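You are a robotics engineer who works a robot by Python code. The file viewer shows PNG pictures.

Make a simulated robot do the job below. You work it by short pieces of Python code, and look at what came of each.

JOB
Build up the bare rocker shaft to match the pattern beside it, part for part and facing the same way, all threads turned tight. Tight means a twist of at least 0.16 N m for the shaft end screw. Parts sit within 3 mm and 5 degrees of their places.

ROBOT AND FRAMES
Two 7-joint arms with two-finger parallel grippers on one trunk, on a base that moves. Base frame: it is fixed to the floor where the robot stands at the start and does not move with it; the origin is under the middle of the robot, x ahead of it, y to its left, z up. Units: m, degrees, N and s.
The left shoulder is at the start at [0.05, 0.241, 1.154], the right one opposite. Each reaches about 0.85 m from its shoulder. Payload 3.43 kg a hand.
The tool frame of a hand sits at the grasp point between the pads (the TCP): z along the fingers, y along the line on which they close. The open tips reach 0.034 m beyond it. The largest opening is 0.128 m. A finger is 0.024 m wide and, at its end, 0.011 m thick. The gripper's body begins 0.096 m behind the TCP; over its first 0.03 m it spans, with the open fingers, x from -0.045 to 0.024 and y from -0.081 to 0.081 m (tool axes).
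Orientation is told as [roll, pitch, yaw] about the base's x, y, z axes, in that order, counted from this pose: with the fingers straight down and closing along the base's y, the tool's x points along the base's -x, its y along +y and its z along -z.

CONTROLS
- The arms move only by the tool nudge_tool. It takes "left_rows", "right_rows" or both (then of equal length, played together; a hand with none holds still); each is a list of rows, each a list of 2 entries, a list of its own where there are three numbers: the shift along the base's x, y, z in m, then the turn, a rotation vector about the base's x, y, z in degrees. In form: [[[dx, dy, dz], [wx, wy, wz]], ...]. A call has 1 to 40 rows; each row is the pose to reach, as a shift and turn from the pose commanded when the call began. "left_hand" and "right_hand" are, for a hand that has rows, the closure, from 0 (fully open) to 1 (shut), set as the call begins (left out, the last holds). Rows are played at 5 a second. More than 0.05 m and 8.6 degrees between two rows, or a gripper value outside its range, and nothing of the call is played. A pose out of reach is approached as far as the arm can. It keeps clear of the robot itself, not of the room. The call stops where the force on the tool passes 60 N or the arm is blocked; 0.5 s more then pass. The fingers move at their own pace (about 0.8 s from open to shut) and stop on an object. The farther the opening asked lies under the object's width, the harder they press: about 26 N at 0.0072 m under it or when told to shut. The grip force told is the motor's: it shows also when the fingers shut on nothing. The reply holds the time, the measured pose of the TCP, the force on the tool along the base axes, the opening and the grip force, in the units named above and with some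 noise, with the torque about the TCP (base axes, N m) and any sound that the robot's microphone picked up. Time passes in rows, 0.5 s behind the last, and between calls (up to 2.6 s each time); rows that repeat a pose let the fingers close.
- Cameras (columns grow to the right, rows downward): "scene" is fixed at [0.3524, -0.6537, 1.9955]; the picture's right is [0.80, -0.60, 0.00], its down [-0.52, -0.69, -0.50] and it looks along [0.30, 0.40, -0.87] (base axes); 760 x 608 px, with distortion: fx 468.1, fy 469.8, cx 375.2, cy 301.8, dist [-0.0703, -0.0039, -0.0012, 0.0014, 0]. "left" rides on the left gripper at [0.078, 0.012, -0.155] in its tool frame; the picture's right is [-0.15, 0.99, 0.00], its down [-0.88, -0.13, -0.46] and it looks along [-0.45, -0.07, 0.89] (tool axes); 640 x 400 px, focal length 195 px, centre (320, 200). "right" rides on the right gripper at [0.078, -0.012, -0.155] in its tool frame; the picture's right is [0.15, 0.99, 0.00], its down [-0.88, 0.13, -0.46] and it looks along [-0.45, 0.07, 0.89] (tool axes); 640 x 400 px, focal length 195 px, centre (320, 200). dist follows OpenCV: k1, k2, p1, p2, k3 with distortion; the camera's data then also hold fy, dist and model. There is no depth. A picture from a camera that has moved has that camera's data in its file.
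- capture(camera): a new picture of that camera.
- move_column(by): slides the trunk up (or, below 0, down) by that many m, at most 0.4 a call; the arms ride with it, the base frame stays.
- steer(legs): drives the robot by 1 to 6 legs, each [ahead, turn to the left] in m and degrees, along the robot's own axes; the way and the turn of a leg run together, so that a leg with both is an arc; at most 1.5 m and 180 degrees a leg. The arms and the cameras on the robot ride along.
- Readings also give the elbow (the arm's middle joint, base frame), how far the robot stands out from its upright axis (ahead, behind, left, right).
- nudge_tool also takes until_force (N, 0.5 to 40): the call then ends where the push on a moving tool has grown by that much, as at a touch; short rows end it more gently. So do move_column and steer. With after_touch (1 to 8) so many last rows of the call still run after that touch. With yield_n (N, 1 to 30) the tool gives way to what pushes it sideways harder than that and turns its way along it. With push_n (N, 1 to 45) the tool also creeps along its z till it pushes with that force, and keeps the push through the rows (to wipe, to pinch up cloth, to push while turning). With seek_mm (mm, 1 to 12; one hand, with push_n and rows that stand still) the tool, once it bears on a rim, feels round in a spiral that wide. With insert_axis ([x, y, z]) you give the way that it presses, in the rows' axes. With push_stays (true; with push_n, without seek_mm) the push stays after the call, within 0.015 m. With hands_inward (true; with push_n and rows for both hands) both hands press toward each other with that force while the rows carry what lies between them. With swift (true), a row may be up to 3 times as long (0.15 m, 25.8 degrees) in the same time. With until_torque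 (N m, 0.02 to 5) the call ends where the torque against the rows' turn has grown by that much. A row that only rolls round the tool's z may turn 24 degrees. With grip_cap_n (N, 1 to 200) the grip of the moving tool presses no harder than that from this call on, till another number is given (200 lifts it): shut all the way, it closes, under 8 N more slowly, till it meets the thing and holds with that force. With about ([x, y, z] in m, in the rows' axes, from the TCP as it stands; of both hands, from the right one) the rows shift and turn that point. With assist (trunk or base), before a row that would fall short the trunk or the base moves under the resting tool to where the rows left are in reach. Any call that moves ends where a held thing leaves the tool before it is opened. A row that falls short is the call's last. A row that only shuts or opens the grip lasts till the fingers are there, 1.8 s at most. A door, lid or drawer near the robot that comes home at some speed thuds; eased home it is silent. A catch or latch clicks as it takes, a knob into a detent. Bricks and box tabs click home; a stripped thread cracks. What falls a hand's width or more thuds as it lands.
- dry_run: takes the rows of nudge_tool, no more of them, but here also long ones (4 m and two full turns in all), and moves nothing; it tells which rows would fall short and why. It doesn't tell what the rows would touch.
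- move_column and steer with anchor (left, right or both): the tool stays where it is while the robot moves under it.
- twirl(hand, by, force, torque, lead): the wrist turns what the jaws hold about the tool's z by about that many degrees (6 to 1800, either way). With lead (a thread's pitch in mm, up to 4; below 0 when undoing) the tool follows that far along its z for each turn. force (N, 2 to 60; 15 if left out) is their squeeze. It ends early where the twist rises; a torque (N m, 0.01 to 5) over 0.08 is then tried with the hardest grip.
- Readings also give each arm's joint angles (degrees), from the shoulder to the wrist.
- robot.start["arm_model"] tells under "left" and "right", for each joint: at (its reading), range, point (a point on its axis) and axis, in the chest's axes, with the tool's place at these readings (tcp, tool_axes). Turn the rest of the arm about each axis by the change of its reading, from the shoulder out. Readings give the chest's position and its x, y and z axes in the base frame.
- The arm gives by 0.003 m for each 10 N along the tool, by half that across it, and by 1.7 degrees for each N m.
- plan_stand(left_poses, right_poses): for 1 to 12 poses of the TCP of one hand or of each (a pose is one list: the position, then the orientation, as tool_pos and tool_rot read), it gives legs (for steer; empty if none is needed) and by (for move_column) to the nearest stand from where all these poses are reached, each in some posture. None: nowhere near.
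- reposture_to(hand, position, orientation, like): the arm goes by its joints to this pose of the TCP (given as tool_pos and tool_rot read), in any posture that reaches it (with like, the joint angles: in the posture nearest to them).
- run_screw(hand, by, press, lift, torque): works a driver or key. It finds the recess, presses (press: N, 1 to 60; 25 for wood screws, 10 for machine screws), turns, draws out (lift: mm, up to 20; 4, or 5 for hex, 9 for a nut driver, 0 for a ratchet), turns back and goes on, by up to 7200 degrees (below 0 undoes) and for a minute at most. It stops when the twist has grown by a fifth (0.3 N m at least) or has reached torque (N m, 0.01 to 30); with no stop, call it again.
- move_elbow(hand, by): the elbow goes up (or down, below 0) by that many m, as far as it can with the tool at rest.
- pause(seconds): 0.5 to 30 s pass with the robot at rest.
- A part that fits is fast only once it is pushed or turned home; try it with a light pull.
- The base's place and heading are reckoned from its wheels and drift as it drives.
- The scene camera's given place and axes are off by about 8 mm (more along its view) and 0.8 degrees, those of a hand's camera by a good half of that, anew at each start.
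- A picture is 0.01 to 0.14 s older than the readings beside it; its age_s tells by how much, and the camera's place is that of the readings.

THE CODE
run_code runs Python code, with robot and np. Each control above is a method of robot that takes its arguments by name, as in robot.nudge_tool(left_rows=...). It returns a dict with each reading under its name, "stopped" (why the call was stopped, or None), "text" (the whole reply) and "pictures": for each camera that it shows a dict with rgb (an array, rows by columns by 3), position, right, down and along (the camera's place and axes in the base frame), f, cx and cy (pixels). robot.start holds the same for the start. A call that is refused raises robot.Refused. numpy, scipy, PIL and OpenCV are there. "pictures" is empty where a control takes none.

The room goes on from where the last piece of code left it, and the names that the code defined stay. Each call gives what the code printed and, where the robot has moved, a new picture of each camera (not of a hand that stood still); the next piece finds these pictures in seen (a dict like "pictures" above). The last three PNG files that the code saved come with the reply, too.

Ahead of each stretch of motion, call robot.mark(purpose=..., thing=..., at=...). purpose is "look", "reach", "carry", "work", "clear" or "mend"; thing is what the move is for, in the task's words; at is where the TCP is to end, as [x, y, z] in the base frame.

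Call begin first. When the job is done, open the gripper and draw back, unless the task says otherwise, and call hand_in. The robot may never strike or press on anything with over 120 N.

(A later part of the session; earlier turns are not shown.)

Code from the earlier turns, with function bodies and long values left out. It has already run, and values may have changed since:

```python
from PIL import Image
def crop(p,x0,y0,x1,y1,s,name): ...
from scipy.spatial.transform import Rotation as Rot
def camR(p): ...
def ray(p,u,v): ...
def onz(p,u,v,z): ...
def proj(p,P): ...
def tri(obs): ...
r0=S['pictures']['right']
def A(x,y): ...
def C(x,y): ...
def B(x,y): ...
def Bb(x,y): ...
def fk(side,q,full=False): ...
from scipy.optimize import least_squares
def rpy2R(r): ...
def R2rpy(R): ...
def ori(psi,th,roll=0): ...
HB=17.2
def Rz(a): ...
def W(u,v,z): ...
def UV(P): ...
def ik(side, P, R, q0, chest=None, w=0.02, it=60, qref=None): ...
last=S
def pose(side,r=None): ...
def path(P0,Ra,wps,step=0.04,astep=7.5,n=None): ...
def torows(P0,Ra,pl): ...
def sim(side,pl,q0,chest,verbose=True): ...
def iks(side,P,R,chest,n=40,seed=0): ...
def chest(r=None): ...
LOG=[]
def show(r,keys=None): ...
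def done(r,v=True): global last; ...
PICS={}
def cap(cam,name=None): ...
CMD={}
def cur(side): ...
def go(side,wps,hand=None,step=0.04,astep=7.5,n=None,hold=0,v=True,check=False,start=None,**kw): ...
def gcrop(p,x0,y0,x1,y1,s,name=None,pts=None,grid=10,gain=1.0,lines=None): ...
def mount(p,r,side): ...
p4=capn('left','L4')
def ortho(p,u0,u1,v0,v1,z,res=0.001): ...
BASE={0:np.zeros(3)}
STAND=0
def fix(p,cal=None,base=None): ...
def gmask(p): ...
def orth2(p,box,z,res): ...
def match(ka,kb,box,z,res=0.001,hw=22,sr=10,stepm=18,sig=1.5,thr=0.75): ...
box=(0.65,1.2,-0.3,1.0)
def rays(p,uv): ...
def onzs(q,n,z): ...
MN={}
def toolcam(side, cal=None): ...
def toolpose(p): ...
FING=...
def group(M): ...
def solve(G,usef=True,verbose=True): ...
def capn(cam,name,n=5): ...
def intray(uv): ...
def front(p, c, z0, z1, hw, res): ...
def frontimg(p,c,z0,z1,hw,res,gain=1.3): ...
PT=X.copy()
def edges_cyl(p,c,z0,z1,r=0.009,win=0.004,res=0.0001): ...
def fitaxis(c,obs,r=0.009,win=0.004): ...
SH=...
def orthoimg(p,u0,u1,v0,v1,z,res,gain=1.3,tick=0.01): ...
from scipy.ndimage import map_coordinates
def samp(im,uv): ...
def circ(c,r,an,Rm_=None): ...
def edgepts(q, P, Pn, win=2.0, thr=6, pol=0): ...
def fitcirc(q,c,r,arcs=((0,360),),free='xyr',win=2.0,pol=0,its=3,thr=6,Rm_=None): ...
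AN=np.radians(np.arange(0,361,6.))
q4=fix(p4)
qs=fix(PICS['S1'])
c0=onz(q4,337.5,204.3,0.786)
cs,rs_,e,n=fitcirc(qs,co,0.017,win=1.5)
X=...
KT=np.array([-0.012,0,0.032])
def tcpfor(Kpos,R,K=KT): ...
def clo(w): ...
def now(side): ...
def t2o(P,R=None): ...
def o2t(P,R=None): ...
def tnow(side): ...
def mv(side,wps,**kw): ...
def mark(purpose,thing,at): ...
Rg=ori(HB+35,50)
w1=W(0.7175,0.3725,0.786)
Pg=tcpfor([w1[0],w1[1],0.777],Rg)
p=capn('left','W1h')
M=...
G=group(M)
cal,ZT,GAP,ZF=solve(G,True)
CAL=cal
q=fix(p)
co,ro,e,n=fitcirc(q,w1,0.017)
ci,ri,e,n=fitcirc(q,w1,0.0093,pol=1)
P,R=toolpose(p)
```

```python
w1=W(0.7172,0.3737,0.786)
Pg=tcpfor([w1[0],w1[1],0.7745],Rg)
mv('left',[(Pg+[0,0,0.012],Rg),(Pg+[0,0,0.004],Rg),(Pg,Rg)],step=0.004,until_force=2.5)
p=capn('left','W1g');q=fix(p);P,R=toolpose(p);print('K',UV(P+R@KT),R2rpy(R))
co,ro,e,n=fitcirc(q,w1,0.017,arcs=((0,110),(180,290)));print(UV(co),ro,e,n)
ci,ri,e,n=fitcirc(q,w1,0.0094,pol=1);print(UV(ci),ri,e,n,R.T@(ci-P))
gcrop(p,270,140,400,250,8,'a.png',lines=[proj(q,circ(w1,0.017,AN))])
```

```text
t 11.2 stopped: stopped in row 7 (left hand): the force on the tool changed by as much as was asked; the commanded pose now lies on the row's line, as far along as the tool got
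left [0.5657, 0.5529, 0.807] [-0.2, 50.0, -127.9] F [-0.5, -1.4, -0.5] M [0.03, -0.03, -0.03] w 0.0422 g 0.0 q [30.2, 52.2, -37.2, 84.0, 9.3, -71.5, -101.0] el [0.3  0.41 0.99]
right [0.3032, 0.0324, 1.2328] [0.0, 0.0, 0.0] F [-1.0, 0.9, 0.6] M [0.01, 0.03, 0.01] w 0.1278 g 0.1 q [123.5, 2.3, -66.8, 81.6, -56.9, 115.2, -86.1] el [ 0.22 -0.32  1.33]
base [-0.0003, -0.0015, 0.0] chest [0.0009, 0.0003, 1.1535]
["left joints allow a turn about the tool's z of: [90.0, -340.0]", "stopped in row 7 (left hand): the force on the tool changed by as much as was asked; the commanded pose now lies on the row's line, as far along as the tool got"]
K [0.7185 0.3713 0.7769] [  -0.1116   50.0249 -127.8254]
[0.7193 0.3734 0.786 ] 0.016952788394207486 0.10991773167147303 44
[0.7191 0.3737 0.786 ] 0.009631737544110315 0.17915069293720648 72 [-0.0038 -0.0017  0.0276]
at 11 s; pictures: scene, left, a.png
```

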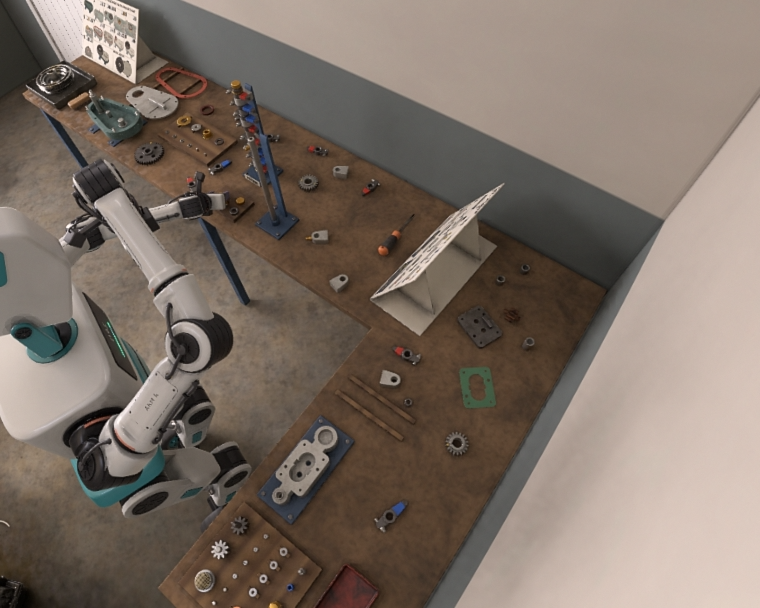

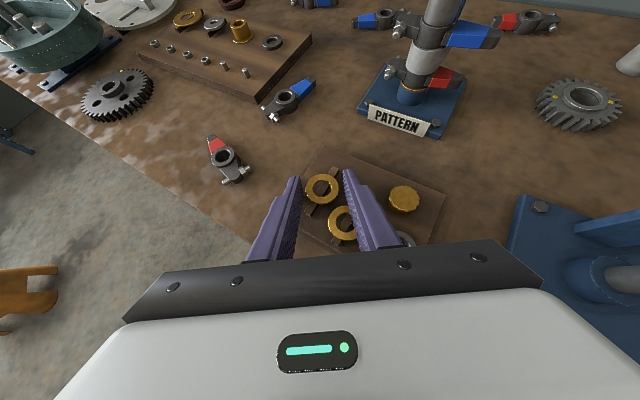

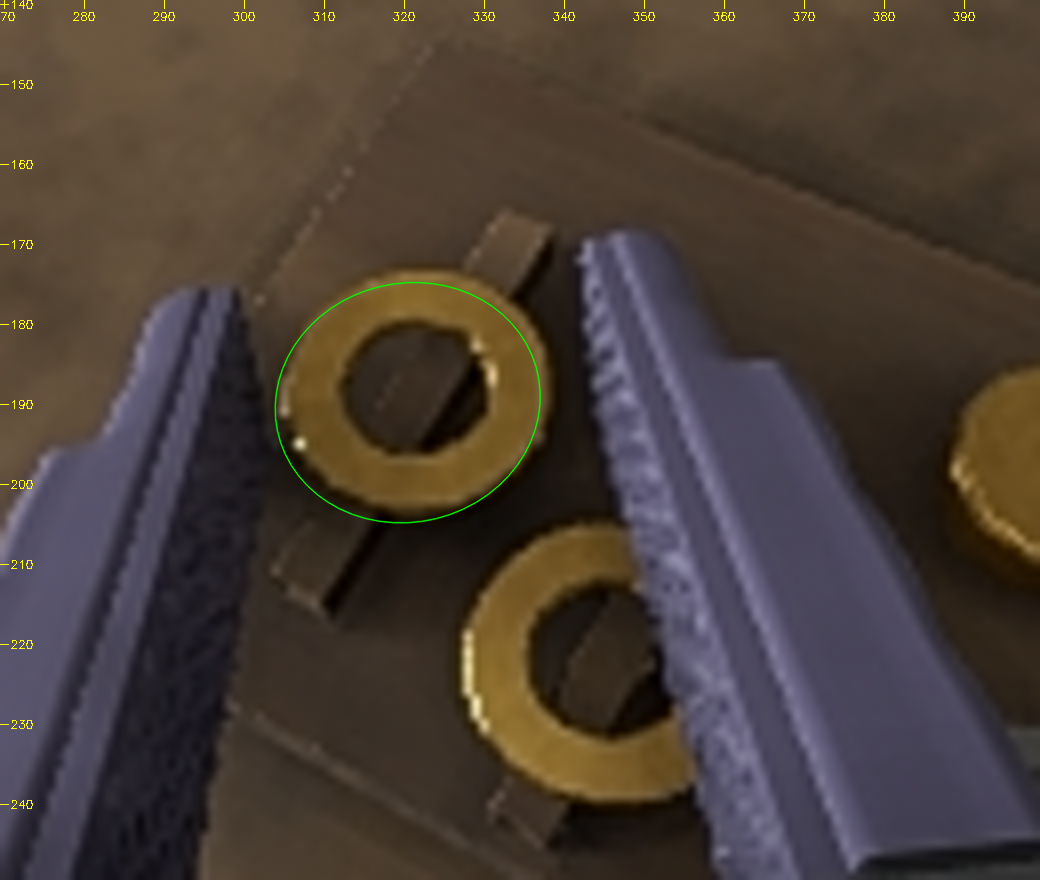

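```python
print(P,last['left_tool_pos'])
fw=np.array([R[0,2],R[1,2],0]);fw/=np.linalg.norm(fw)
mv('left',[(P+fw*0.0022-R[:,1]*0.0015+[0,0,0.0005],R)],n=1,v=False)
r=done(robot.nudge_tool(left_rows=[[[0,0,0],[0,0,0]]],left_hand=1.0))
p=capn('left','W1c');q=fix(p);P,R=toolpose(p);print('K',UV(P+R@KT),R2rpy(R))
ci,ri,e,n=fitcirc(q,w1,0.0094,pol=1,win=3);print(UV(ci),ri,e,n,R.T@(ci-P))
gcrop(p,270,140,400,250,8,'a.png',lines=[proj(q,circ(ci,0.017,AN)),proj(q,circ(ci,ri,AN))],gain=1.4)
```

```text
[0.5663 0.5539 0.8066] [0.5657, 0.5529, 0.807]
t 12.4 stopped: None
left [0.567, 0.5542, 0.8062] [-0.2, 50.0, -127.9] F [-0.2, -0.3, -0.2] M [-0.01, -0.02, 0.02] w 0.0328 g 26.1 q [30.3, 52.4, -37.1, 83.7, 9.5, -71.2, -101.3] el [0.3  0.41 0.99]
right [0.3032, 0.0325, 1.2328] [0.0, 0.0, 0.0] F [-0.4, 0.2, 0.1] M [-0.02, -0.01, 0.01] w 0.1278 g 0.0 q [123.5, 2.3, -66.8, 81.6, -56.9, 115.2, -86.1] el [ 0.22 -0.32  1.33]
base [-0.0003, -0.0015, 0.0] chest [0.0009, 0.0004, 1.1535]
["left joints allow a turn about the tool's z of: [90.0, -340.0]"]
K [0.7191 0.3751 0.7762] [  -0.0579   50.0467 -127.8127]
[0.7184 0.3751 0.786 ] 0.009561531008996356 0.17778245958039773 72 [-0.0048 -0.0004  0.0253]
at 12 s; pictures: scene, left, a.png
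```

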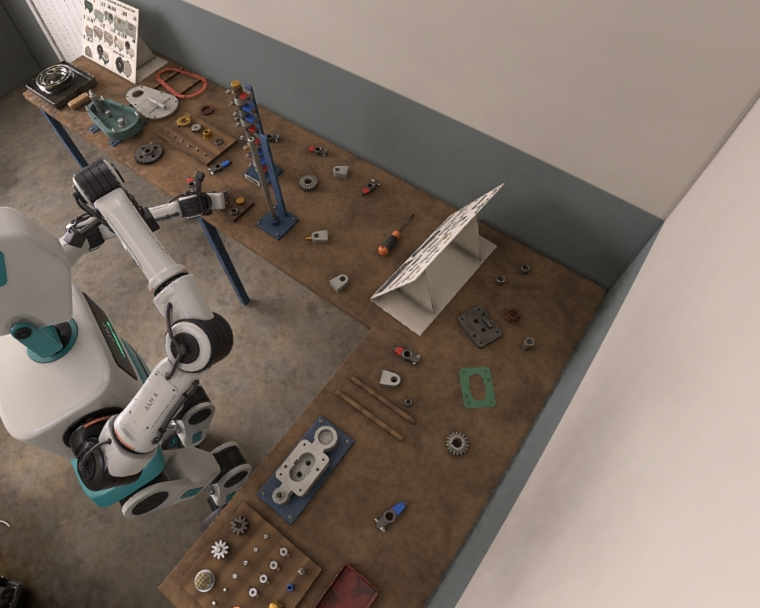

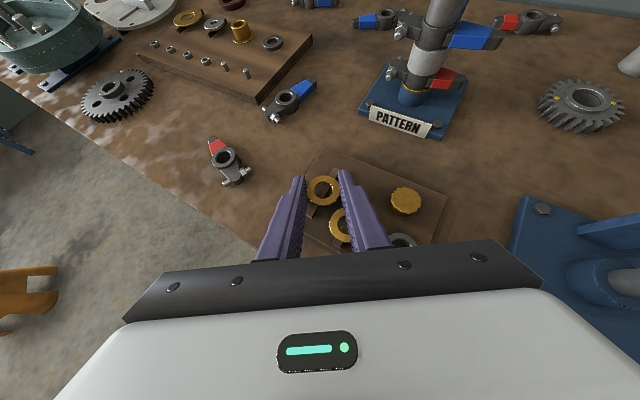

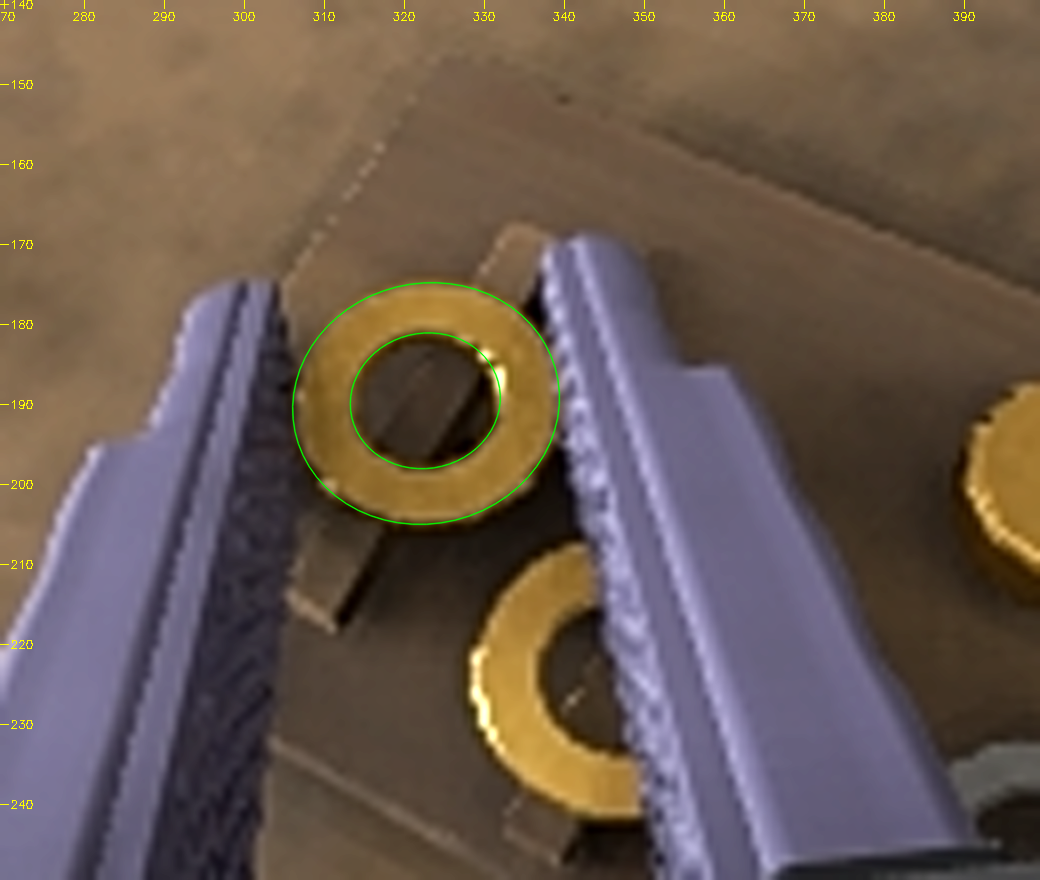

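```python
pr=cap('right');print(pr['position'],pr['along'],r0['position'],r0['along'])
print(toolpose(p)[0],last['left_tool_pos'])
Cw=R.T@(ci-P);Cw[1]=0;UPt=R.T@np.array([0,0,1.]);print(Cw,UPt)
ZTOP=1.129
Rp=ori(HB-5,50)
Ph=np.array([SH[0],SH[1],ZTOP+0.02])-Rp@Cw
wps=[(P+[0,0,0.04],R),(W(0.66,0.27,1.05),ori(HB+10,50)),(Ph+W(-0.03,0.02,0.01),Rp),(Ph,Rp)]
mv('left',wps,check=True)
o=sim('left',path(P,R,wps),last['left_joint angles'],chest())
```

```text
[0.2262 0.0209 1.3893] [ 0.4507  0.0672 -0.8901] [0.2262 0.0209 1.3893] [ 0.4507  0.0672 -0.8901]
[0.5657 0.5576 0.806 ] [0.567, 0.5542, 0.8062]
[-0.0048  0.      0.0253] [ 0.7666 -0.0006 -0.6422]
13 rows; every row is in reach
0 [  32.   55.  -36.   88.   13.  -75. -103.] 0.0 elbow [0.3  0.42 1.  ]
3 [  37.   66.  -34.  104.   27.  -79. -112.] 0.0 elbow [0.29 0.45 1.05]
6 [  50.   69.  -35.  114.   40.  -86. -122.] 0.0 elbow [0.3  0.46 1.09]
9 [  74.   58.  -41.  106.   48.  -96. -133.] 0.0 elbow [0.36 0.41 1.12]
12 [  87.   46.  -54.   87.   49.  -87. -140.] 0.0 elbow [0.4  0.35 1.15]
at 12 s; pictures: scene
```

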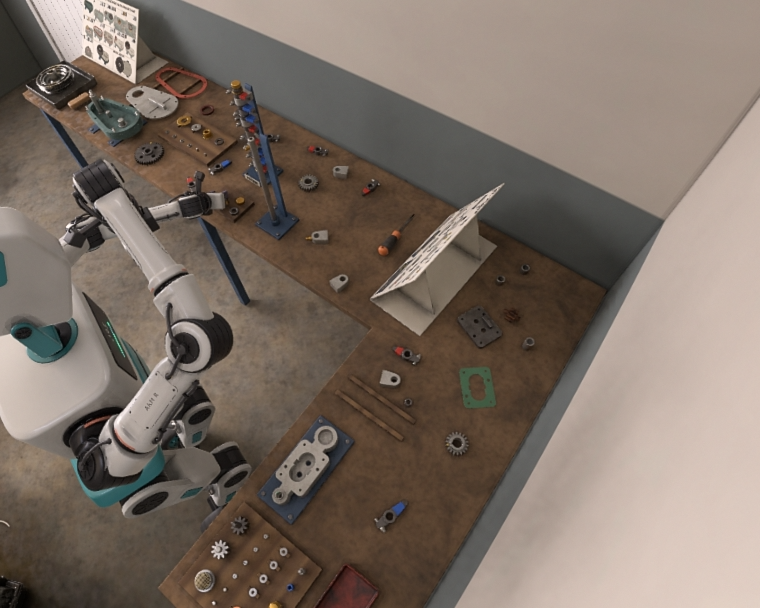

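```python
print(now('left')[0])
mark('carry','first brass washer',Ph)
mv('left',wps)
print('target',Ph)
p=capn('left','W1t');q=fix(p);P,R=toolpose(p);print(P,R2rpy(R),p['spread'])
top=np.array([SH[0],SH[1],ZTOP])
gcrop(p,270,140,400,265,8,'a.png',lines=[proj(q,circ(P+R@Cw,0.017,AN)),proj(q,circ(top,0.009,AN))],gain=1.2)
```

```text
[0.5657 0.5576 0.806 ]
t 15.5 stopped: None
left [0.6596, 0.3503, 1.1708] [-0.3, 50.1, -167.7] F [0.9, 0.0, 0.3] M [0.02, -0.01, -0.02] w 0.0328 g 25.9 q [78.7, 39.8, -38.2, 87.0, 39.2, -94.4, -146.2] el [0.41 0.33 1.12]
right [0.3031, 0.0325, 1.2329] [0.0, 0.0, 0.0] F [0.6, 0.3, -0.7] M [-0.01, 0.0, 0.04] w 0.1278 g 0.0 q [123.5, 2.3, -66.8, 81.6, -56.9, 115.2, -86.1] el [ 0.22 -0.32  1.33]
base [-0.0003, -0.0015, 0.0] chest [0.0008, 0.0004, 1.1535]
["left joints allow a turn about the tool's z of: [30.0, -330.0]"]
target [0.6614 0.354  1.169 ]
[0.6597 0.3504 1.1686] [  -0.4077   50.0753 -167.8463] [0. 0. 0.]
at 15 s; pictures: scene, left, a.png
```

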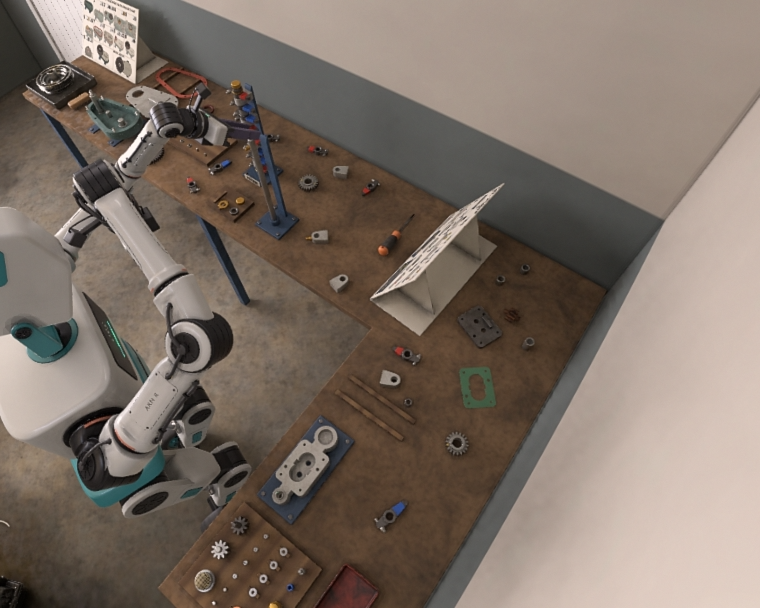

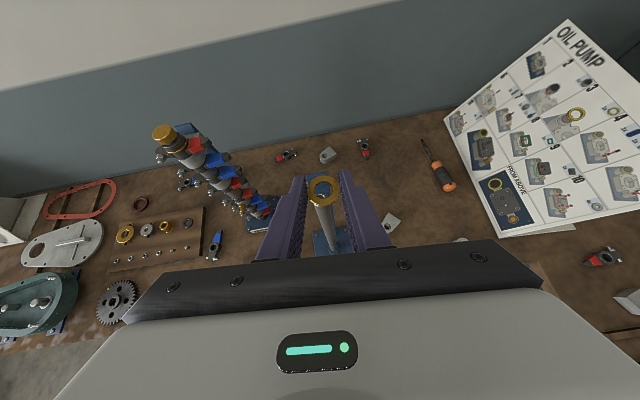

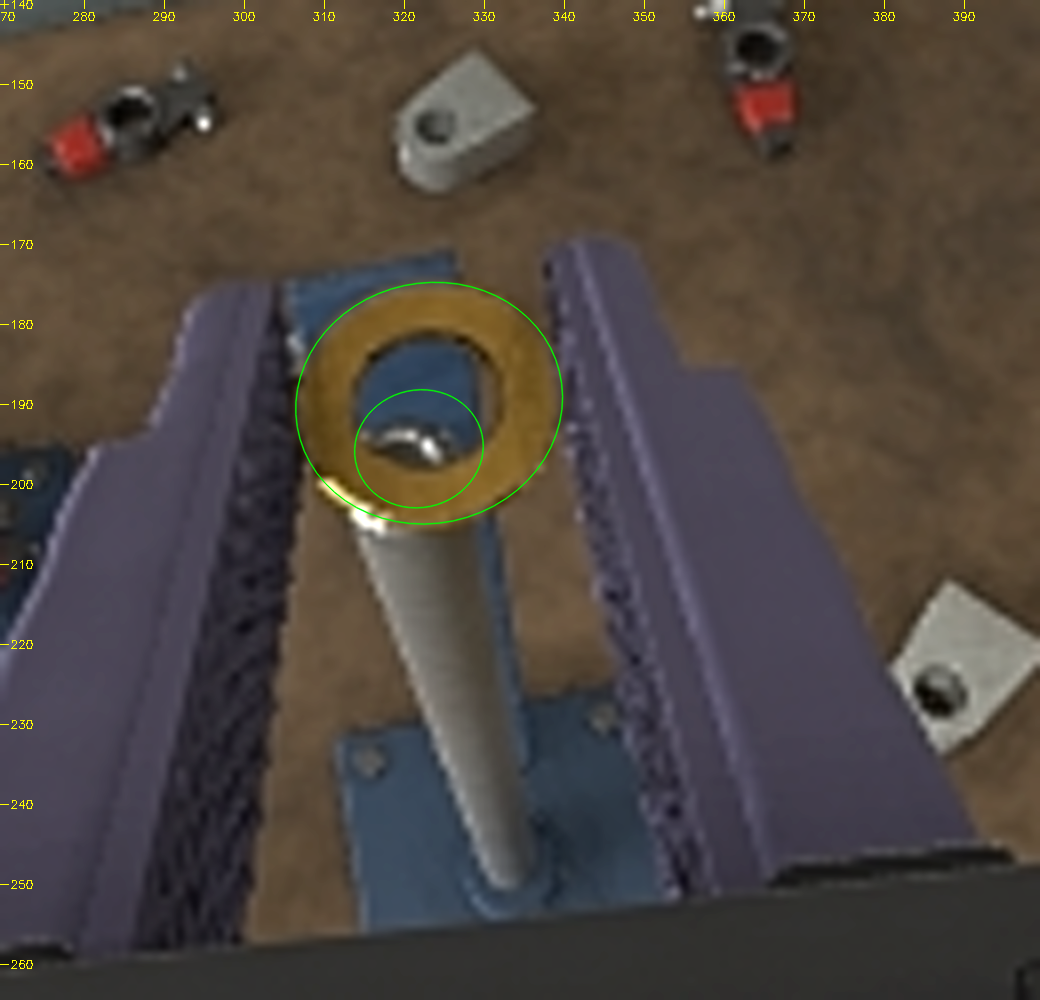

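```python
for a,b in [('W1g','W1c'),('W1h','W1c'),('W1h','W1g'),('W1t','L4b'),('W1t','S1'),('W1t','L1')]:
    m=match(a,b,box,ZT,sr=7);m=[x for x in m if not intray(x[5])]
    d=np.array([x[6] for x in m]);print(a,b,len(m),np.median(d,0),d.std(0))
for k in('W1h','W1g','W1c','W1t'):print(k,toolpose(PICS[k])[0],R2rpy(toolpose(PICS[k])[1]),PICS[k]['read']['left_tool_pos'],PICS[k]['read']['left_tool_rot'],PICS[k]['age_s'])
for l in LOG:
    c=chest(l);pp,RR=fk('left',l['left_joint angles']);print(np.array(l['left_tool_pos'])-(c[0]+c[1]@pp),l['chest axes'])
lines=[proj(q,np.array([SH+np.r_[sg*0.009*R[:2,1],z-SH[2]] for z in (0.785,1.129)])) for sg in(-1,1)]
gcrop(p,295,165,355,260,11,'a.png',lines=lines+[proj(q,circ([SH[0],SH[1],0.785],0.009,AN))],gain=1.3)
```

```text
W1g W1c 188 [-0.0008  0.0014  0.    ] [0.0002 0.0004 0.    ]
W1h W1c 172 [0.0013 0.0016 0.    ] [0.0004 0.0003 0.    ]
W1h W1g 178 [0.0023 0.0003 0.    ] [0.0005 0.0004 0.    ]
W1t L4b 102 [ 0.0002 -0.0035  0.    ] [0.0017 0.0013 0.    ]
W1t S1 316 [ 0.0012 -0.0041  0.    ] [0.0012 0.0011 0.    ]
W1t L1 91 [ 0.0003 -0.0038  0.    ] [0.0009 0.0009 0.    ]
W1h [0.5622 0.5565 0.8308] [   0.4572   49.9184 -127.6232] [0.5634, 0.5558, 0.8318] [0.4, 49.9, -127.6] 0.024
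W1g [0.5663 0.5539 0.8066] [  -0.1116   50.0249 -127.8254] [0.5657, 0.5529, 0.807] [-0.2, 50.0, -127.9] 0.029
W1c [0.5657 0.5576 0.806 ] [  -0.0579   50.0467 -127.8127] [0.567, 0.5542, 0.8062] [-0.2, 50.0, -127.9] 0.033
W1t [0.6597 0.3504 1.1686] [  -0.4077   50.0753 -167.8463] [0.6596, 0.3503, 1.1708] [-0.3, 50.1, -167.7] 0.043
[-0.0008 -0.0005  0.0012] [[1.0, 0.0, 0.0], [0.0, 1.0, 0.0], [0.0, 0.0, 1.0]]
[-0.0014  0.0005  0.0006] [[1.0, 0.0, 0.0001], [0.0, 1.0, 0.0], [-0.0001, 0.0, 1.0]]
[-0.0007 -0.0023  0.0002] [[1.0, 0.0, 0.0001], [0.0, 1.0, 0.0], [-0.0001, 0.0, 1.0]]
[-0.0003 -0.0015 -0.0011] [[1.0, 0.0, 0.0], [0.0, 1.0, 0.0001], [0.0, -0.0001, 1.0]]
[-0.0009 -0.0005  0.0001] [[1.0, 0.0, 0.0001], [0.0, 1.0, -0.0001], [-0.0001, 0.0001, 1.0]]
[-0.0007 -0.      0.0004] [[1.0, 0.0, 0.0001], [0.0, 1.0, 0.0001], [-0.0001, -0.0001, 1.0]]
[ 0.0002 -0.0019 -0.0013] [[1.0, 0.0, 0.0001], [0.0, 1.0, 0.0], [-0.0001, 0.0, 1.0]]
[ 0.0003 -0.0019 -0.0013] [[1.0, 0.0, 0.0], [0.0, 1.0, 0.0], [0.0, 0.0, 1.0]]
[-0.0012 -0.0006 -0.0002] [[1.0, 0.0, 0.0001], [0.0, 1.0, 0.0], [-0.0001, 0.0, 1.0]]
at 15 s; pictures: a.png
```

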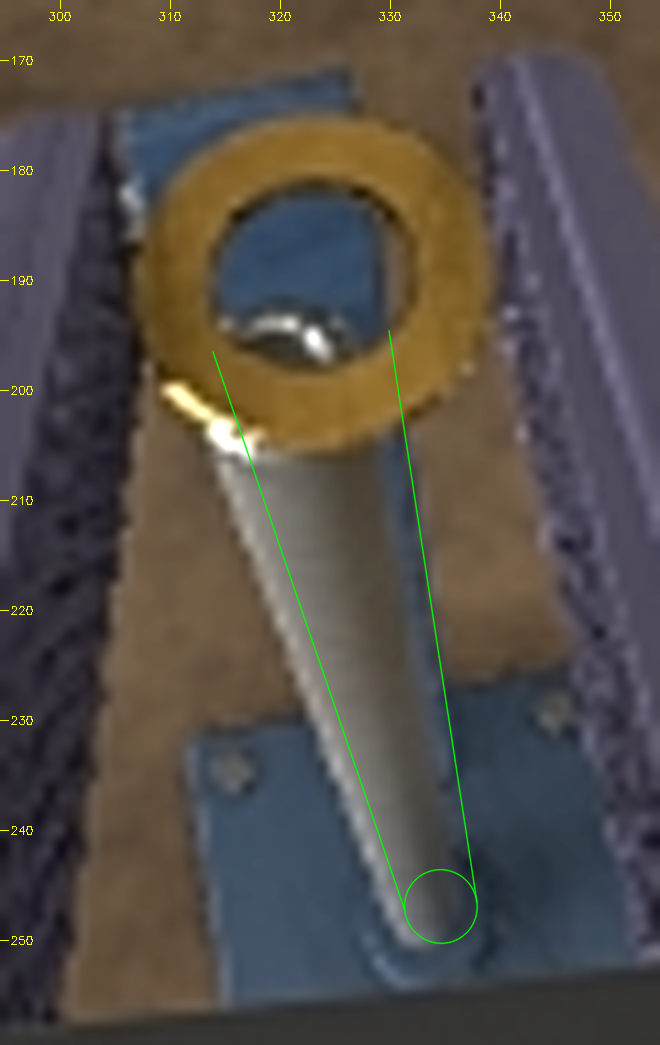

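```python
def fix(p,cal=None,base=None,dp=None):
    d=(cal or CAL)[p['cam']];R=camR(p).T
    U_,_,Vt=np.linalg.svd(R);R=U_@Vt
    pos=np.array(p['position'])+R@d[:3];R=R@Rot.from_rotvec(d[3:]).as_matrix()
    if p['cam']!='scene':
        b=(base or BASE)[p.get('stand',STAND)];Q=Rz(b[2]);pos=Q@pos+np.array([b[0],b[1],0]);R=Q@R
    dp=p.get('dp') if dp is None else dp
    if dp is not None: pos=pos+dp[:3];R=Rot.from_rotvec(dp[3:]).as_matrix()@R
    q=dict(p);q['position']=pos;q['right'],q['down'],q['along']=R.T
    return q
for a,b in [('W1t','L4b'),('W1t','S1'),('W1t','L1'),('W1t','L3'),('W1t','R0'),('W1h','W1c'),('W1h','W1g'),('W1c','L4b'),('W1g','L4b')]:
    if b in('S1','R0'): M+=match(a,b,(0.3,1.2,-0.9,1.2),ZT,res=0.002,hw=16,sr=8,stepm=10,sig=2,thr=0.75)
    else: M+=match(a,b,box,ZT,sr=7)
def solve2(G,sp=0.001,sr=0.001,verbose=True):
    names=sorted({k for ab in G for k in ab if PICS[k]['cam']!='scene'})
    def unpack(x): return {'left':x[:6],'right':x[6:12],'scene':x[12:18]},x[18],x[19],x[20],{k:x[21+6*i:27+6*i] for i,k in enumerate(names)}
    def res(x,det=False):
        cal,zt,gap,zf,dp=unpack(x);out=[];D={}
        Q={k:fix(PICS[k],cal,dp=dp.get(k,np.zeros(6))) for k in {k for ab in G for k in ab}}
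        for (a,b),(na,nb) in G.items():
            qa,qb=Q[a],Q[b]
            Pa,Pb=onzs(qa,na,zt),onzs(qb,nb,zt)
            sg=np.hypot(np.linalg.norm(Pa-qa['position'],axis=1)/qa['f'],np.linalg.norm(Pb-qb['position'],axis=1)/qb['f'])*0.2
            e=(Pa-Pb)[:,:2];D[a,b]=e;out.append((e/sg[:,None]).ravel()/max(1,np.sqrt(len(e)/50)))
        e=np.array([proj(toolcam(s_,cal),[sx*0.012,sy*(w+gap)/2,zf])-np.array([u,v]) for s_,w,sy,sx,u,v in FING]);D['f']=e;out.append(e.ravel()/0.4)
        pr=np.r_[[0.004]*3,[0.008]*3,[0.004]*3,[0.008]*3,[0.015]*3,[0.014]*3]
        out.append(x[:18]/pr);out.append([(gap-0.001)/0.001,(zf-0.033)/0.001])
        for k in names: out.append(dp[k]/np.r_[[sp]*3,[sr]*3])
        return D if det else np.concatenate(out)
    x0=np.r_[CAL['left'],CAL['right'],CAL['scene'],ZT,0.001,0.033,np.concatenate([PICS[k].get('dp',np.zeros(6)) for k in names])]
    s=least_squares(res,x0,loss='soft_l1',x_scale=0.01,max_nfev=30)
    sd=np.sqrt(np.diag(np.linalg.inv(s.jac.T@s.jac)))
    if verbose:
        print(s.x[:21],'\n',sd[:21])
        print({k:np.round(np.median(np.abs(e))*1000,2) for k,e in res(s.x,True).items()})
        for k,d in unpack(s.x)[4].items():print(k,np.round(d*1000,1))
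    return unpack(s.x)
G=group(M);CAL,ZT,GAP,ZF,dps=solve2(G)
for k,d in dps.items():PICS[k]['dp']=d
Image.fromarray(np.hstack([frontimg(PICS['L1'],SH,1.09,1.15,0.02,0.0001,1),frontimg(PICS['L2'],PT,1.09,1.15,0.025,0.0001,1)])).save('a.png')
```

```text
[-0.0028  0.0017  0.0017  0.0026  0.0031 -0.012   0.0068  0.0029  0.0019 -0.0069 -0.0007  0.005  -0.0011 -0.0012 -0.0145 -0.004  -0.007  -0.0001  0.7603
  0.0013  0.0323] 
 [0.0002 0.0004 0.001  0.0006 0.0006 0.001  0.0004 0.0005 0.001  0.0013 0.0012 0.0013 0.0017 0.0018 0.0023 0.001  0.0008 0.001  0.0011 0.0006 0.0009]
{('L4b', 'L3'): np.float64(0.13), ('L3', 'L2'): np.float64(0.14), ('L3', 'L1'): np.float64(0.15), ('L4b', 'L1'): np.float64(0.13), ('L2', 'L1'): np.float64(0.18), ('L4b', 'L2'): np.float64(0.12), ('L4b', 'L0'): np.float64(1.06), ('L4b', 'S1'): np.float64(0.67), ('L4b', 'R0'): np.float64(0.81), ('L0', 'S1'): np.float64(0.8), ('R0', 'S1'): np.float64(0.88), ('L3', 'S1'): np.float64(0.4), ('L0', 'R0'): np.float64(0.33), ('W1h', 'L4b'): np.float64(0.12), ('W1h', 'L3'): np.float64(0.18), ('W1h', 'L1'): np.float64(0.1), ('W1t', 'L4b'): np.float64(0.21), ('W1t', 'S1'): np.float64(0.46), ('W1t', 'L1'): np.float64(0.19), ('W1t', 'L3'): np.float64(0.17), ('W1t', 'R0'): np.float64(0.82), ('W1h', 'W1c'): np.float64(0.07), ('W1h', 'W1g'): np.float64(0.06), ('W1c', 'L4b'): np.float64(0.14), ('W1g', 'L4b'): np.float64(0.15), 'f': np.float64(144.27)}
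L0 [ 0.6 -0.1 -0.3  0.4 -0.7  0.7]
L1 [ 0.3  0.1 -0.2 -0.3 -0.4  0.2]
L2 [ 0.4  0.7 -0.8 -1.1 -0.1  0.5]
L3 [ 0.1  0.2  0.4 -0.3  0.2 -0.1]
L4b [-0.8  0.9  0.1  1.7 -1.2 -1.1]
R0 [-1.1  0.8  0.2  0.1  0.1  0. ]
W1c [ 0.1 -2.   0.4 -0.1  1.5 -0.1]
W1g [-1.1 -0.7 -0.4  0.7  0.3 -0.3]
W1h [ 0.5 -0.3 -0.2  0.7 -0.3  0.4]
W1t [ 0.4 -0.3  0.8 -2.   1.  -0.1]
at 15 s; pictures: a.png
```

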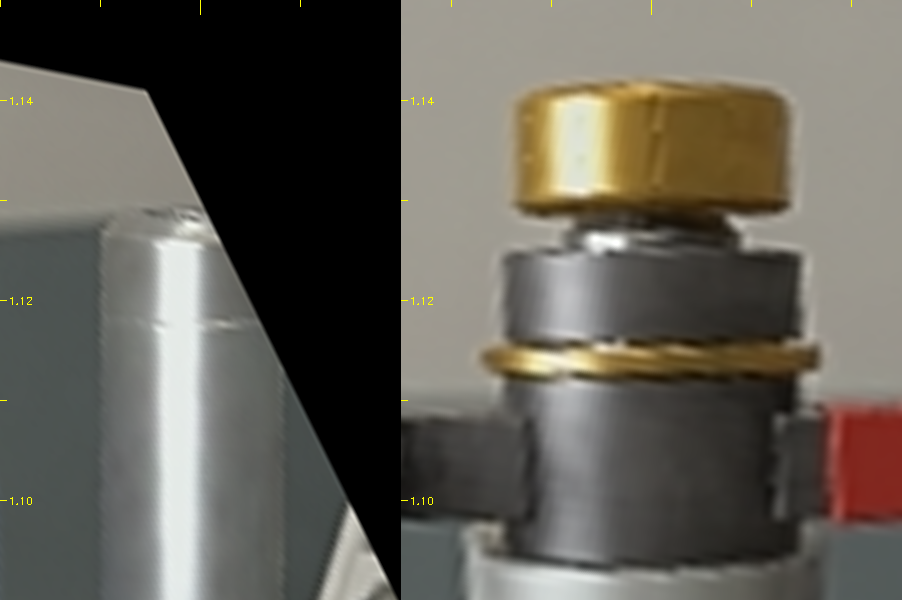

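```python
for i in range(2):SH=fitaxis(SH,[('L1',0.93,1.08,1),('L2',0.91,0.97,.5),('L3',0.82,0.86,1),('L4b',0.81,0.87,1),('S1',0.82,0.92,.5),('W1t',0.88,1.07,1)],win=0.0025)
print(SH,UV(SH))
def toolpose(p,usedp=True):
    t,R=MN[p['cam']];q=fix(p) if usedp else fix(p,dp=np.zeros(6));tc=toolcam(p['cam'])
    Rt=camR(q).T@camR(tc);return q['position']-Rt@tc['position'],Rt
# washer height from several views
obs=[]
for k in('L4b','W1h','W1g'):
    qq=fix(PICS[k]);c_,r_,e,n=fitcirc(qq,w1,0.0095,pol=1,win=3);obs.append((qq,*proj(qq,c_)));print(k,UV(c_),r_)
X,e=tri(obs+[(fix(PICS['S1']),219.0,195.6)]);print(UV(X),e)
qq=fix(PICS['W1c']);Pc,Rc=toolpose(PICS['W1c']);ci,ri,e,n=fitcirc(qq,w1,0.0095,pol=1,win=3);Cw=Rc.T@(ci-Pc);print(Cw,ri)
q=fix(p);P,R=toolpose(p)
co,ro,e,n=fitcirc(q,P+R@Cw,0.017,arcs=((-40,70),(140,170),(200,250)),free='xy');print('washer',UV(co),ro,e,n,UV(P+R@Cw))
top=np.array([SH[0],SH[1],1.1265])
gcrop(p,295,165,355,260,11,'a.png',lines=[proj(q,np.array([SH+np.r_[sg*0.009*R[:2,1],z-SH[2]] for z in (0.785,1.129)])) for sg in(-1,1)]+[proj(q,circ([SH[0],SH[1],0.785],0.009,AN)),proj(q,circ(top,0.009,AN))],gain=1.3)
```

```text
L1 -0.0008 0.0089
L2 -0.0001 0.0091
L3 0.0002 0.0091
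L4b -0.0 0.0089
S1 -0.0005 0.0071
W1t -0.0006 0.0108
res [ 0.0005  0.     -0.0003 -0.0002 -0.     -0.0001]
L1 -0.0005 0.0089
L2 -0.0 0.0091
L3 0.0002 0.009
L4b 0.0001 0.0088
S1 -0.0002 0.0069
W1t 0.0 0.0108
res [ 0.0004  0.     -0.0002 -0.0001  0.     -0.0001]
[0.6769 0.3581 0.7863] [0.7525 0.1419 0.7863]
L4b [0.7182 0.374  0.786 ] 0.009313988361476733
W1h [0.7185 0.374  0.786 ] 0.00945545784592959
W1g [0.7187 0.3739 0.786 ] 0.009635165741727268
[0.7181 0.3739 0.7861] [0.0001, 0.0004, 0.0006, 0.0011]
[-0.0043 -0.0003  0.0264] 0.009583304786854593
washer [0.7512 0.1377 1.1491] 0.017 0.1882491103220686 36 [0.7513 0.1378 1.1491]
at 15 s; pictures: a.png
```

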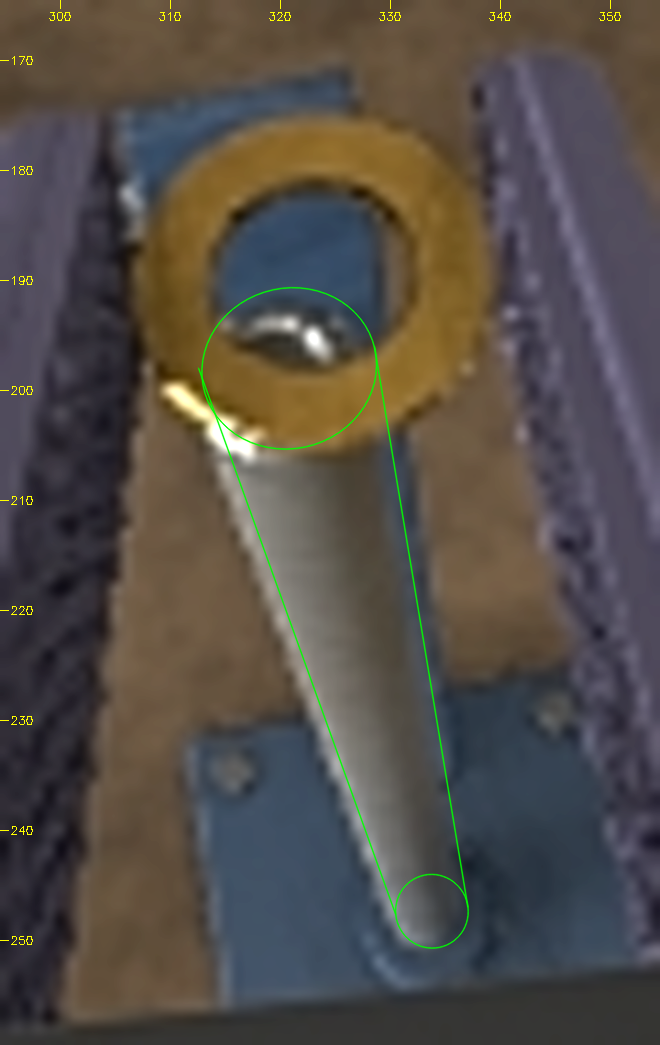

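```python
im=p['rgb'].astype(float);bl=np.clip(128+3*(im[...,2]-im[...,0]),0,255).astype(np.uint8);qb=dict(q);qb['rgb']=np.dstack([bl]*3)
top2=W(0.7507,0.1433,1.1265)
a=gcrop(qb,305,178,340,225,18,lines=[proj(q,circ(top2,0.009,AN))],grid=5);b=gcrop(p,305,178,340,225,18,gain=1.6,grid=5)
Image.fromarray(np.hstack([a,b])).save('a.png')
im_,e,ss,zs=front(p,SH,0.88,1.07,0.016,0.0002);pr=im_.astype(float).mean(0)
print(e);print(np.c_[ss*1000,pr][::4].round(1))
```

```text
[ 0.3583 -0.9336  0.    ]
[[-16.   59.4  60.9  63.2]
 [-15.2  59.1  60.3  62.5]
 [-14.4  58.4  59.4  61.5]
 [-13.6  56.9  57.6  59.3]
 [-12.8  54.6  54.9  56. ]
 [-12.   57.   57.   57.4]
 [-11.2  72.8  72.4  72. ]
 [-10.4  98.4  97.6  96.5]
 [ -9.6 116.1 115.  113.2]
 [ -8.8 116.8 115.5 112.9]
 [ -8.  109.1 107.6 104.4]
 [ -7.2 102.  100.3  96.6]
 [ -6.4  97.2  95.1  91. ]
 [ -5.6  93.4  91.3  86.8]
 [ -4.8  90.3  88.   83.3]
 [ -4.   87.4  84.9  79.9]
 [ -3.2  84.5  81.8  76.7]
 [ -2.4  81.5  78.7  73.4]
 [ -1.6  78.2  75.2  69.7]
 [ -0.8  74.5  71.1  65.4]
 [ -0.   70.6  66.9  61. ]
 [  0.8  67.   63.1  57. ]
 [  1.6  64.   60.   53.7]
 [  2.4  61.9  57.7  51.3]
 [  3.2  60.6  56.5  49.9]
 [  4.   59.8  55.9  49.7]
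 [  4.8  59.3  55.8  50.6]
 [  5.6  58.6  56.3  52.8]
 [  6.4  58.   57.4  56.6]
 [  7.2  57.   58.6  61.1]
 [  8.   55.1  59.3  65. ]
 [  8.8  52.2  58.2  66.4]
 [  9.6  48.2  54.8  63.7]
 [ 10.4  45.4  51.3  59.3]
 [ 11.2  46.6  50.9  56.8]
 [ 12.   50.1  52.4  55.9]
 [ 12.8  52.8  53.5  54.8]
 [ 13.6  54.6  54.2  53.8]
 [ 14.4  55.9  54.9  53.7]
 [ 15.2  56.7  55.5  54. ]
 [ 16.   56.9  55.7  53.9]]
at 15 s; pictures: a.png
```

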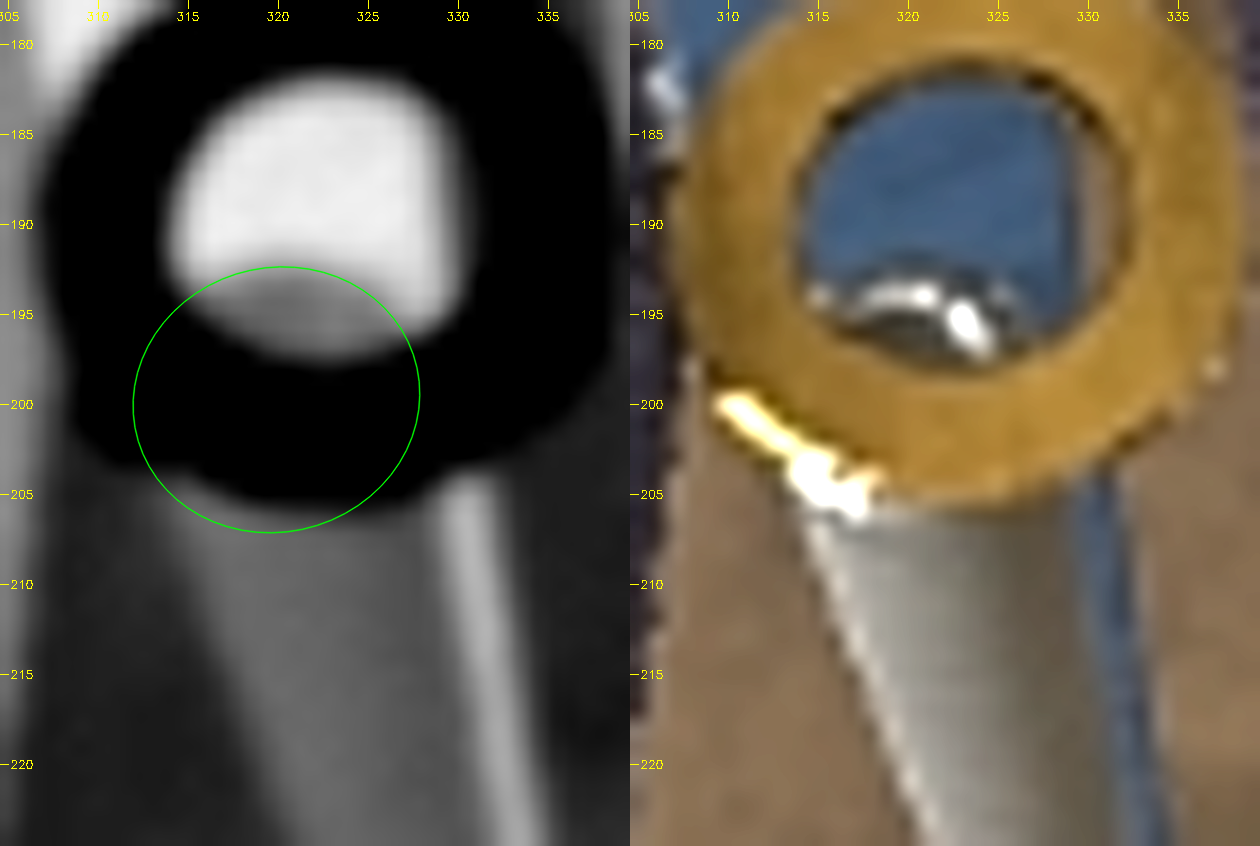

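```python
def rel(side,ds,hand=None,v=True,rot=None,**kw):
    # ds: list of shifts in true axes
    Q=Rz(-BASE[STAND][2])
    rows=[[[float(x) for x in Q@np.array(d)],[float(x) for x in (Q@np.array(rot[i]) if rot is not None else (0,0,0))]] for i,d in enumerate(ds)]
    a={side+'_rows':rows}
    if hand is not None:a[side+'_hand']=float(hand)
    return done(robot.nudge_tool(**a,**kw),v)
def show(r,sides=None):
    print('t',r['time_s'],'stopped:',r['stopped'])
    for s in (sides or ACT):
        print(s,np.round(UV(o2t(r[s+'_tool_pos'])),4),r[s+'_tool_rot'],'F',np.round(UV(r[s+'_contact_force']),1),'M',r[s+'_moment'],'w',r[s+'_grip_width'],'g',r[s+'_gripper_force'],'q',np.round(r[s+'_joint angles']),'el',np.round(UV(o2t(r[s+'_elbow'])),2))
    extra=[l for l in r['text'].split('\n') if not any(l.startswith(k) for k in ('left_','right_','time_s','trunk travel','robot x','stands out','chest ','stopped in')) and 'joints allow' not in l]
    print('base',r['robot x, y, heading'],'chest z',r['chest position'][2],extra)
ACT=['left']
d=W(-0.0004,0.006,0)
rel('left',[d*0.7+[0,0,-0.005],d+[0,0,-0.011],d+[0,0,-0.016],d+[0,0,-0.021],d+[0,0,-0.026],d+[0,0,-0.031],d+[0,0,-0.036]],until_force=4)
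p=capn('left','W1i');q=fix(p);P,R=toolpose(p);print(UV(P+R@Cw))
gcrop(p,290,160,360,230,12,'a.png',lines=[proj(q,circ(P+R@Cw,0.017,AN))],gain=1.3)
```

```text
t 17.4 stopped: stopped in row 7 (left hand): the force on the tool changed by as much as was asked; the commanded pose now lies on the row's line, as far along as the tool got
left [0.7351 0.1451 1.145 ] [-0.1, 50.0, -167.7] F [-2.1 -1.4 -0.6] M [-0.03, 0.04, -0.04] w 0.0328 g 25.7 q [  75.   42.  -38.   89.   39.  -92. -145.] el [0.4  0.33 1.11]
base [-0.0003, -0.0015, 0.0] chest z 1.1535 []
[0.7522 0.1441 1.124 ]
at 17 s; pictures: scene, left, a.png
```

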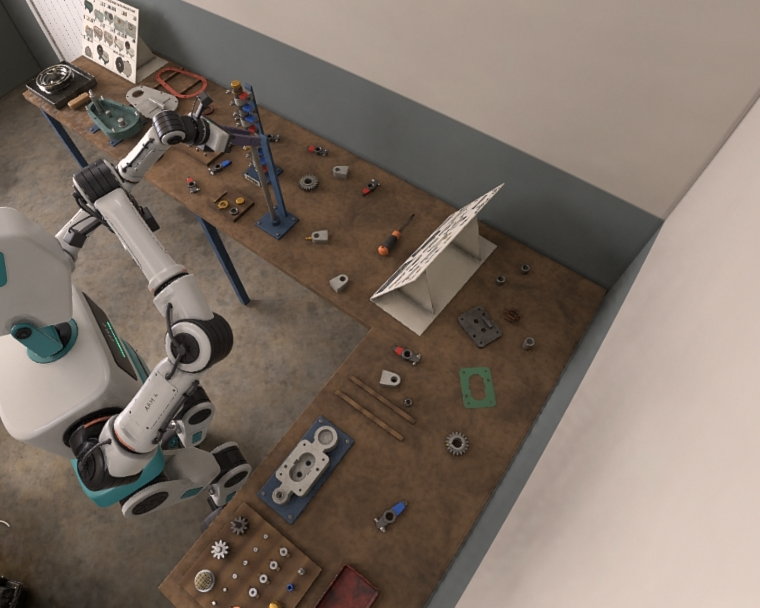

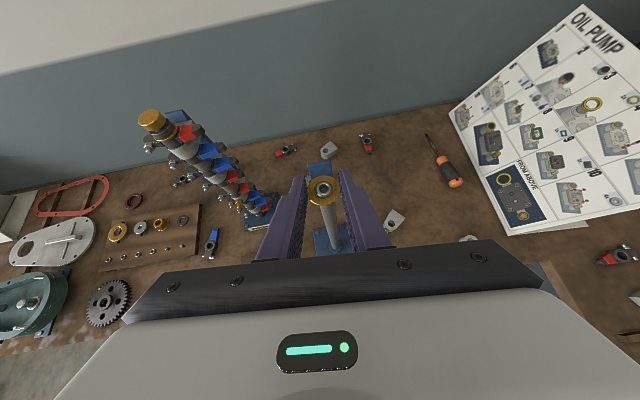

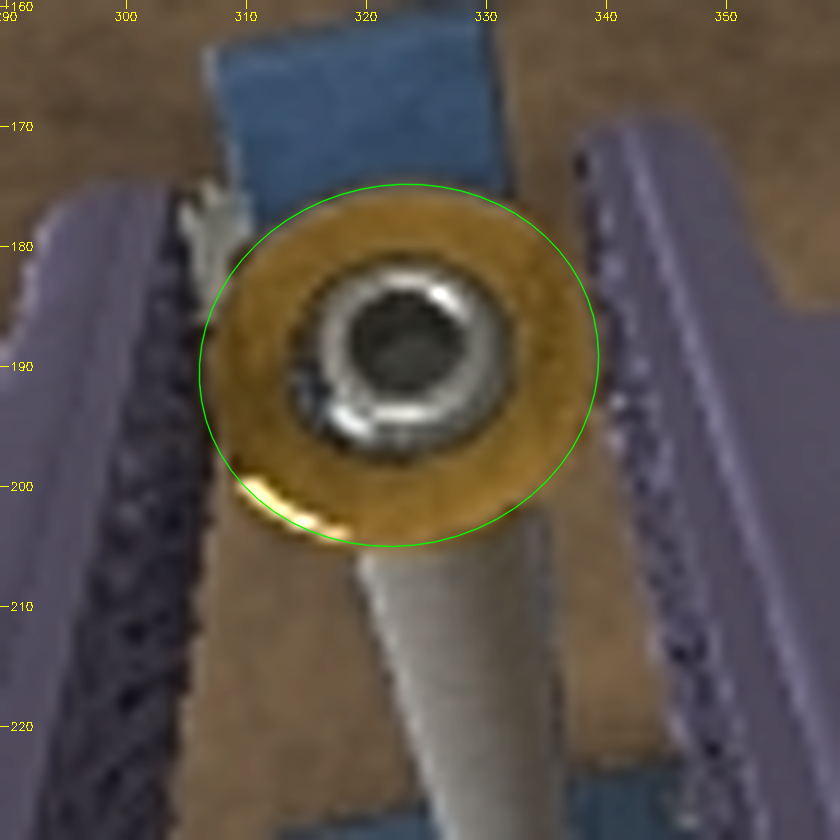

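```python
zs=np.cumsum([0.005,0.01,0.015,0.015,0.015,0.015,0.01])
rel('left',[W(-0.0004,-0.0003,-z) for z in zs],yield_n=2)
p=capn('left','W1j');q=fix(p);P,R=toolpose(p);print(UV(P+R@Cw),R2rpy(R))
gcrop(p,280,130,370,240,9,'a.png',lines=[proj(q,circ(P+R@Cw,0.017,AN))],gain=1.3)
```

```text
t 19.3 stopped: None
left [0.735  0.1449 1.061 ] [-0.1, 50.5, -168.0] F [-3.2 -1.9  1. ] M [-0.06, 0.02, -0.04] w 0.0324 g 25.8 q [  63.   46.  -39.   95.   36.  -83. -140.] el [0.38 0.36 1.06]
base [-0.0003, -0.0015, 0.0] chest z 1.1535 []
[0.7525 0.1431 1.0402] [  -0.2204   50.5412 -168.0905]
at 19 s; pictures: scene, left, a.png
```

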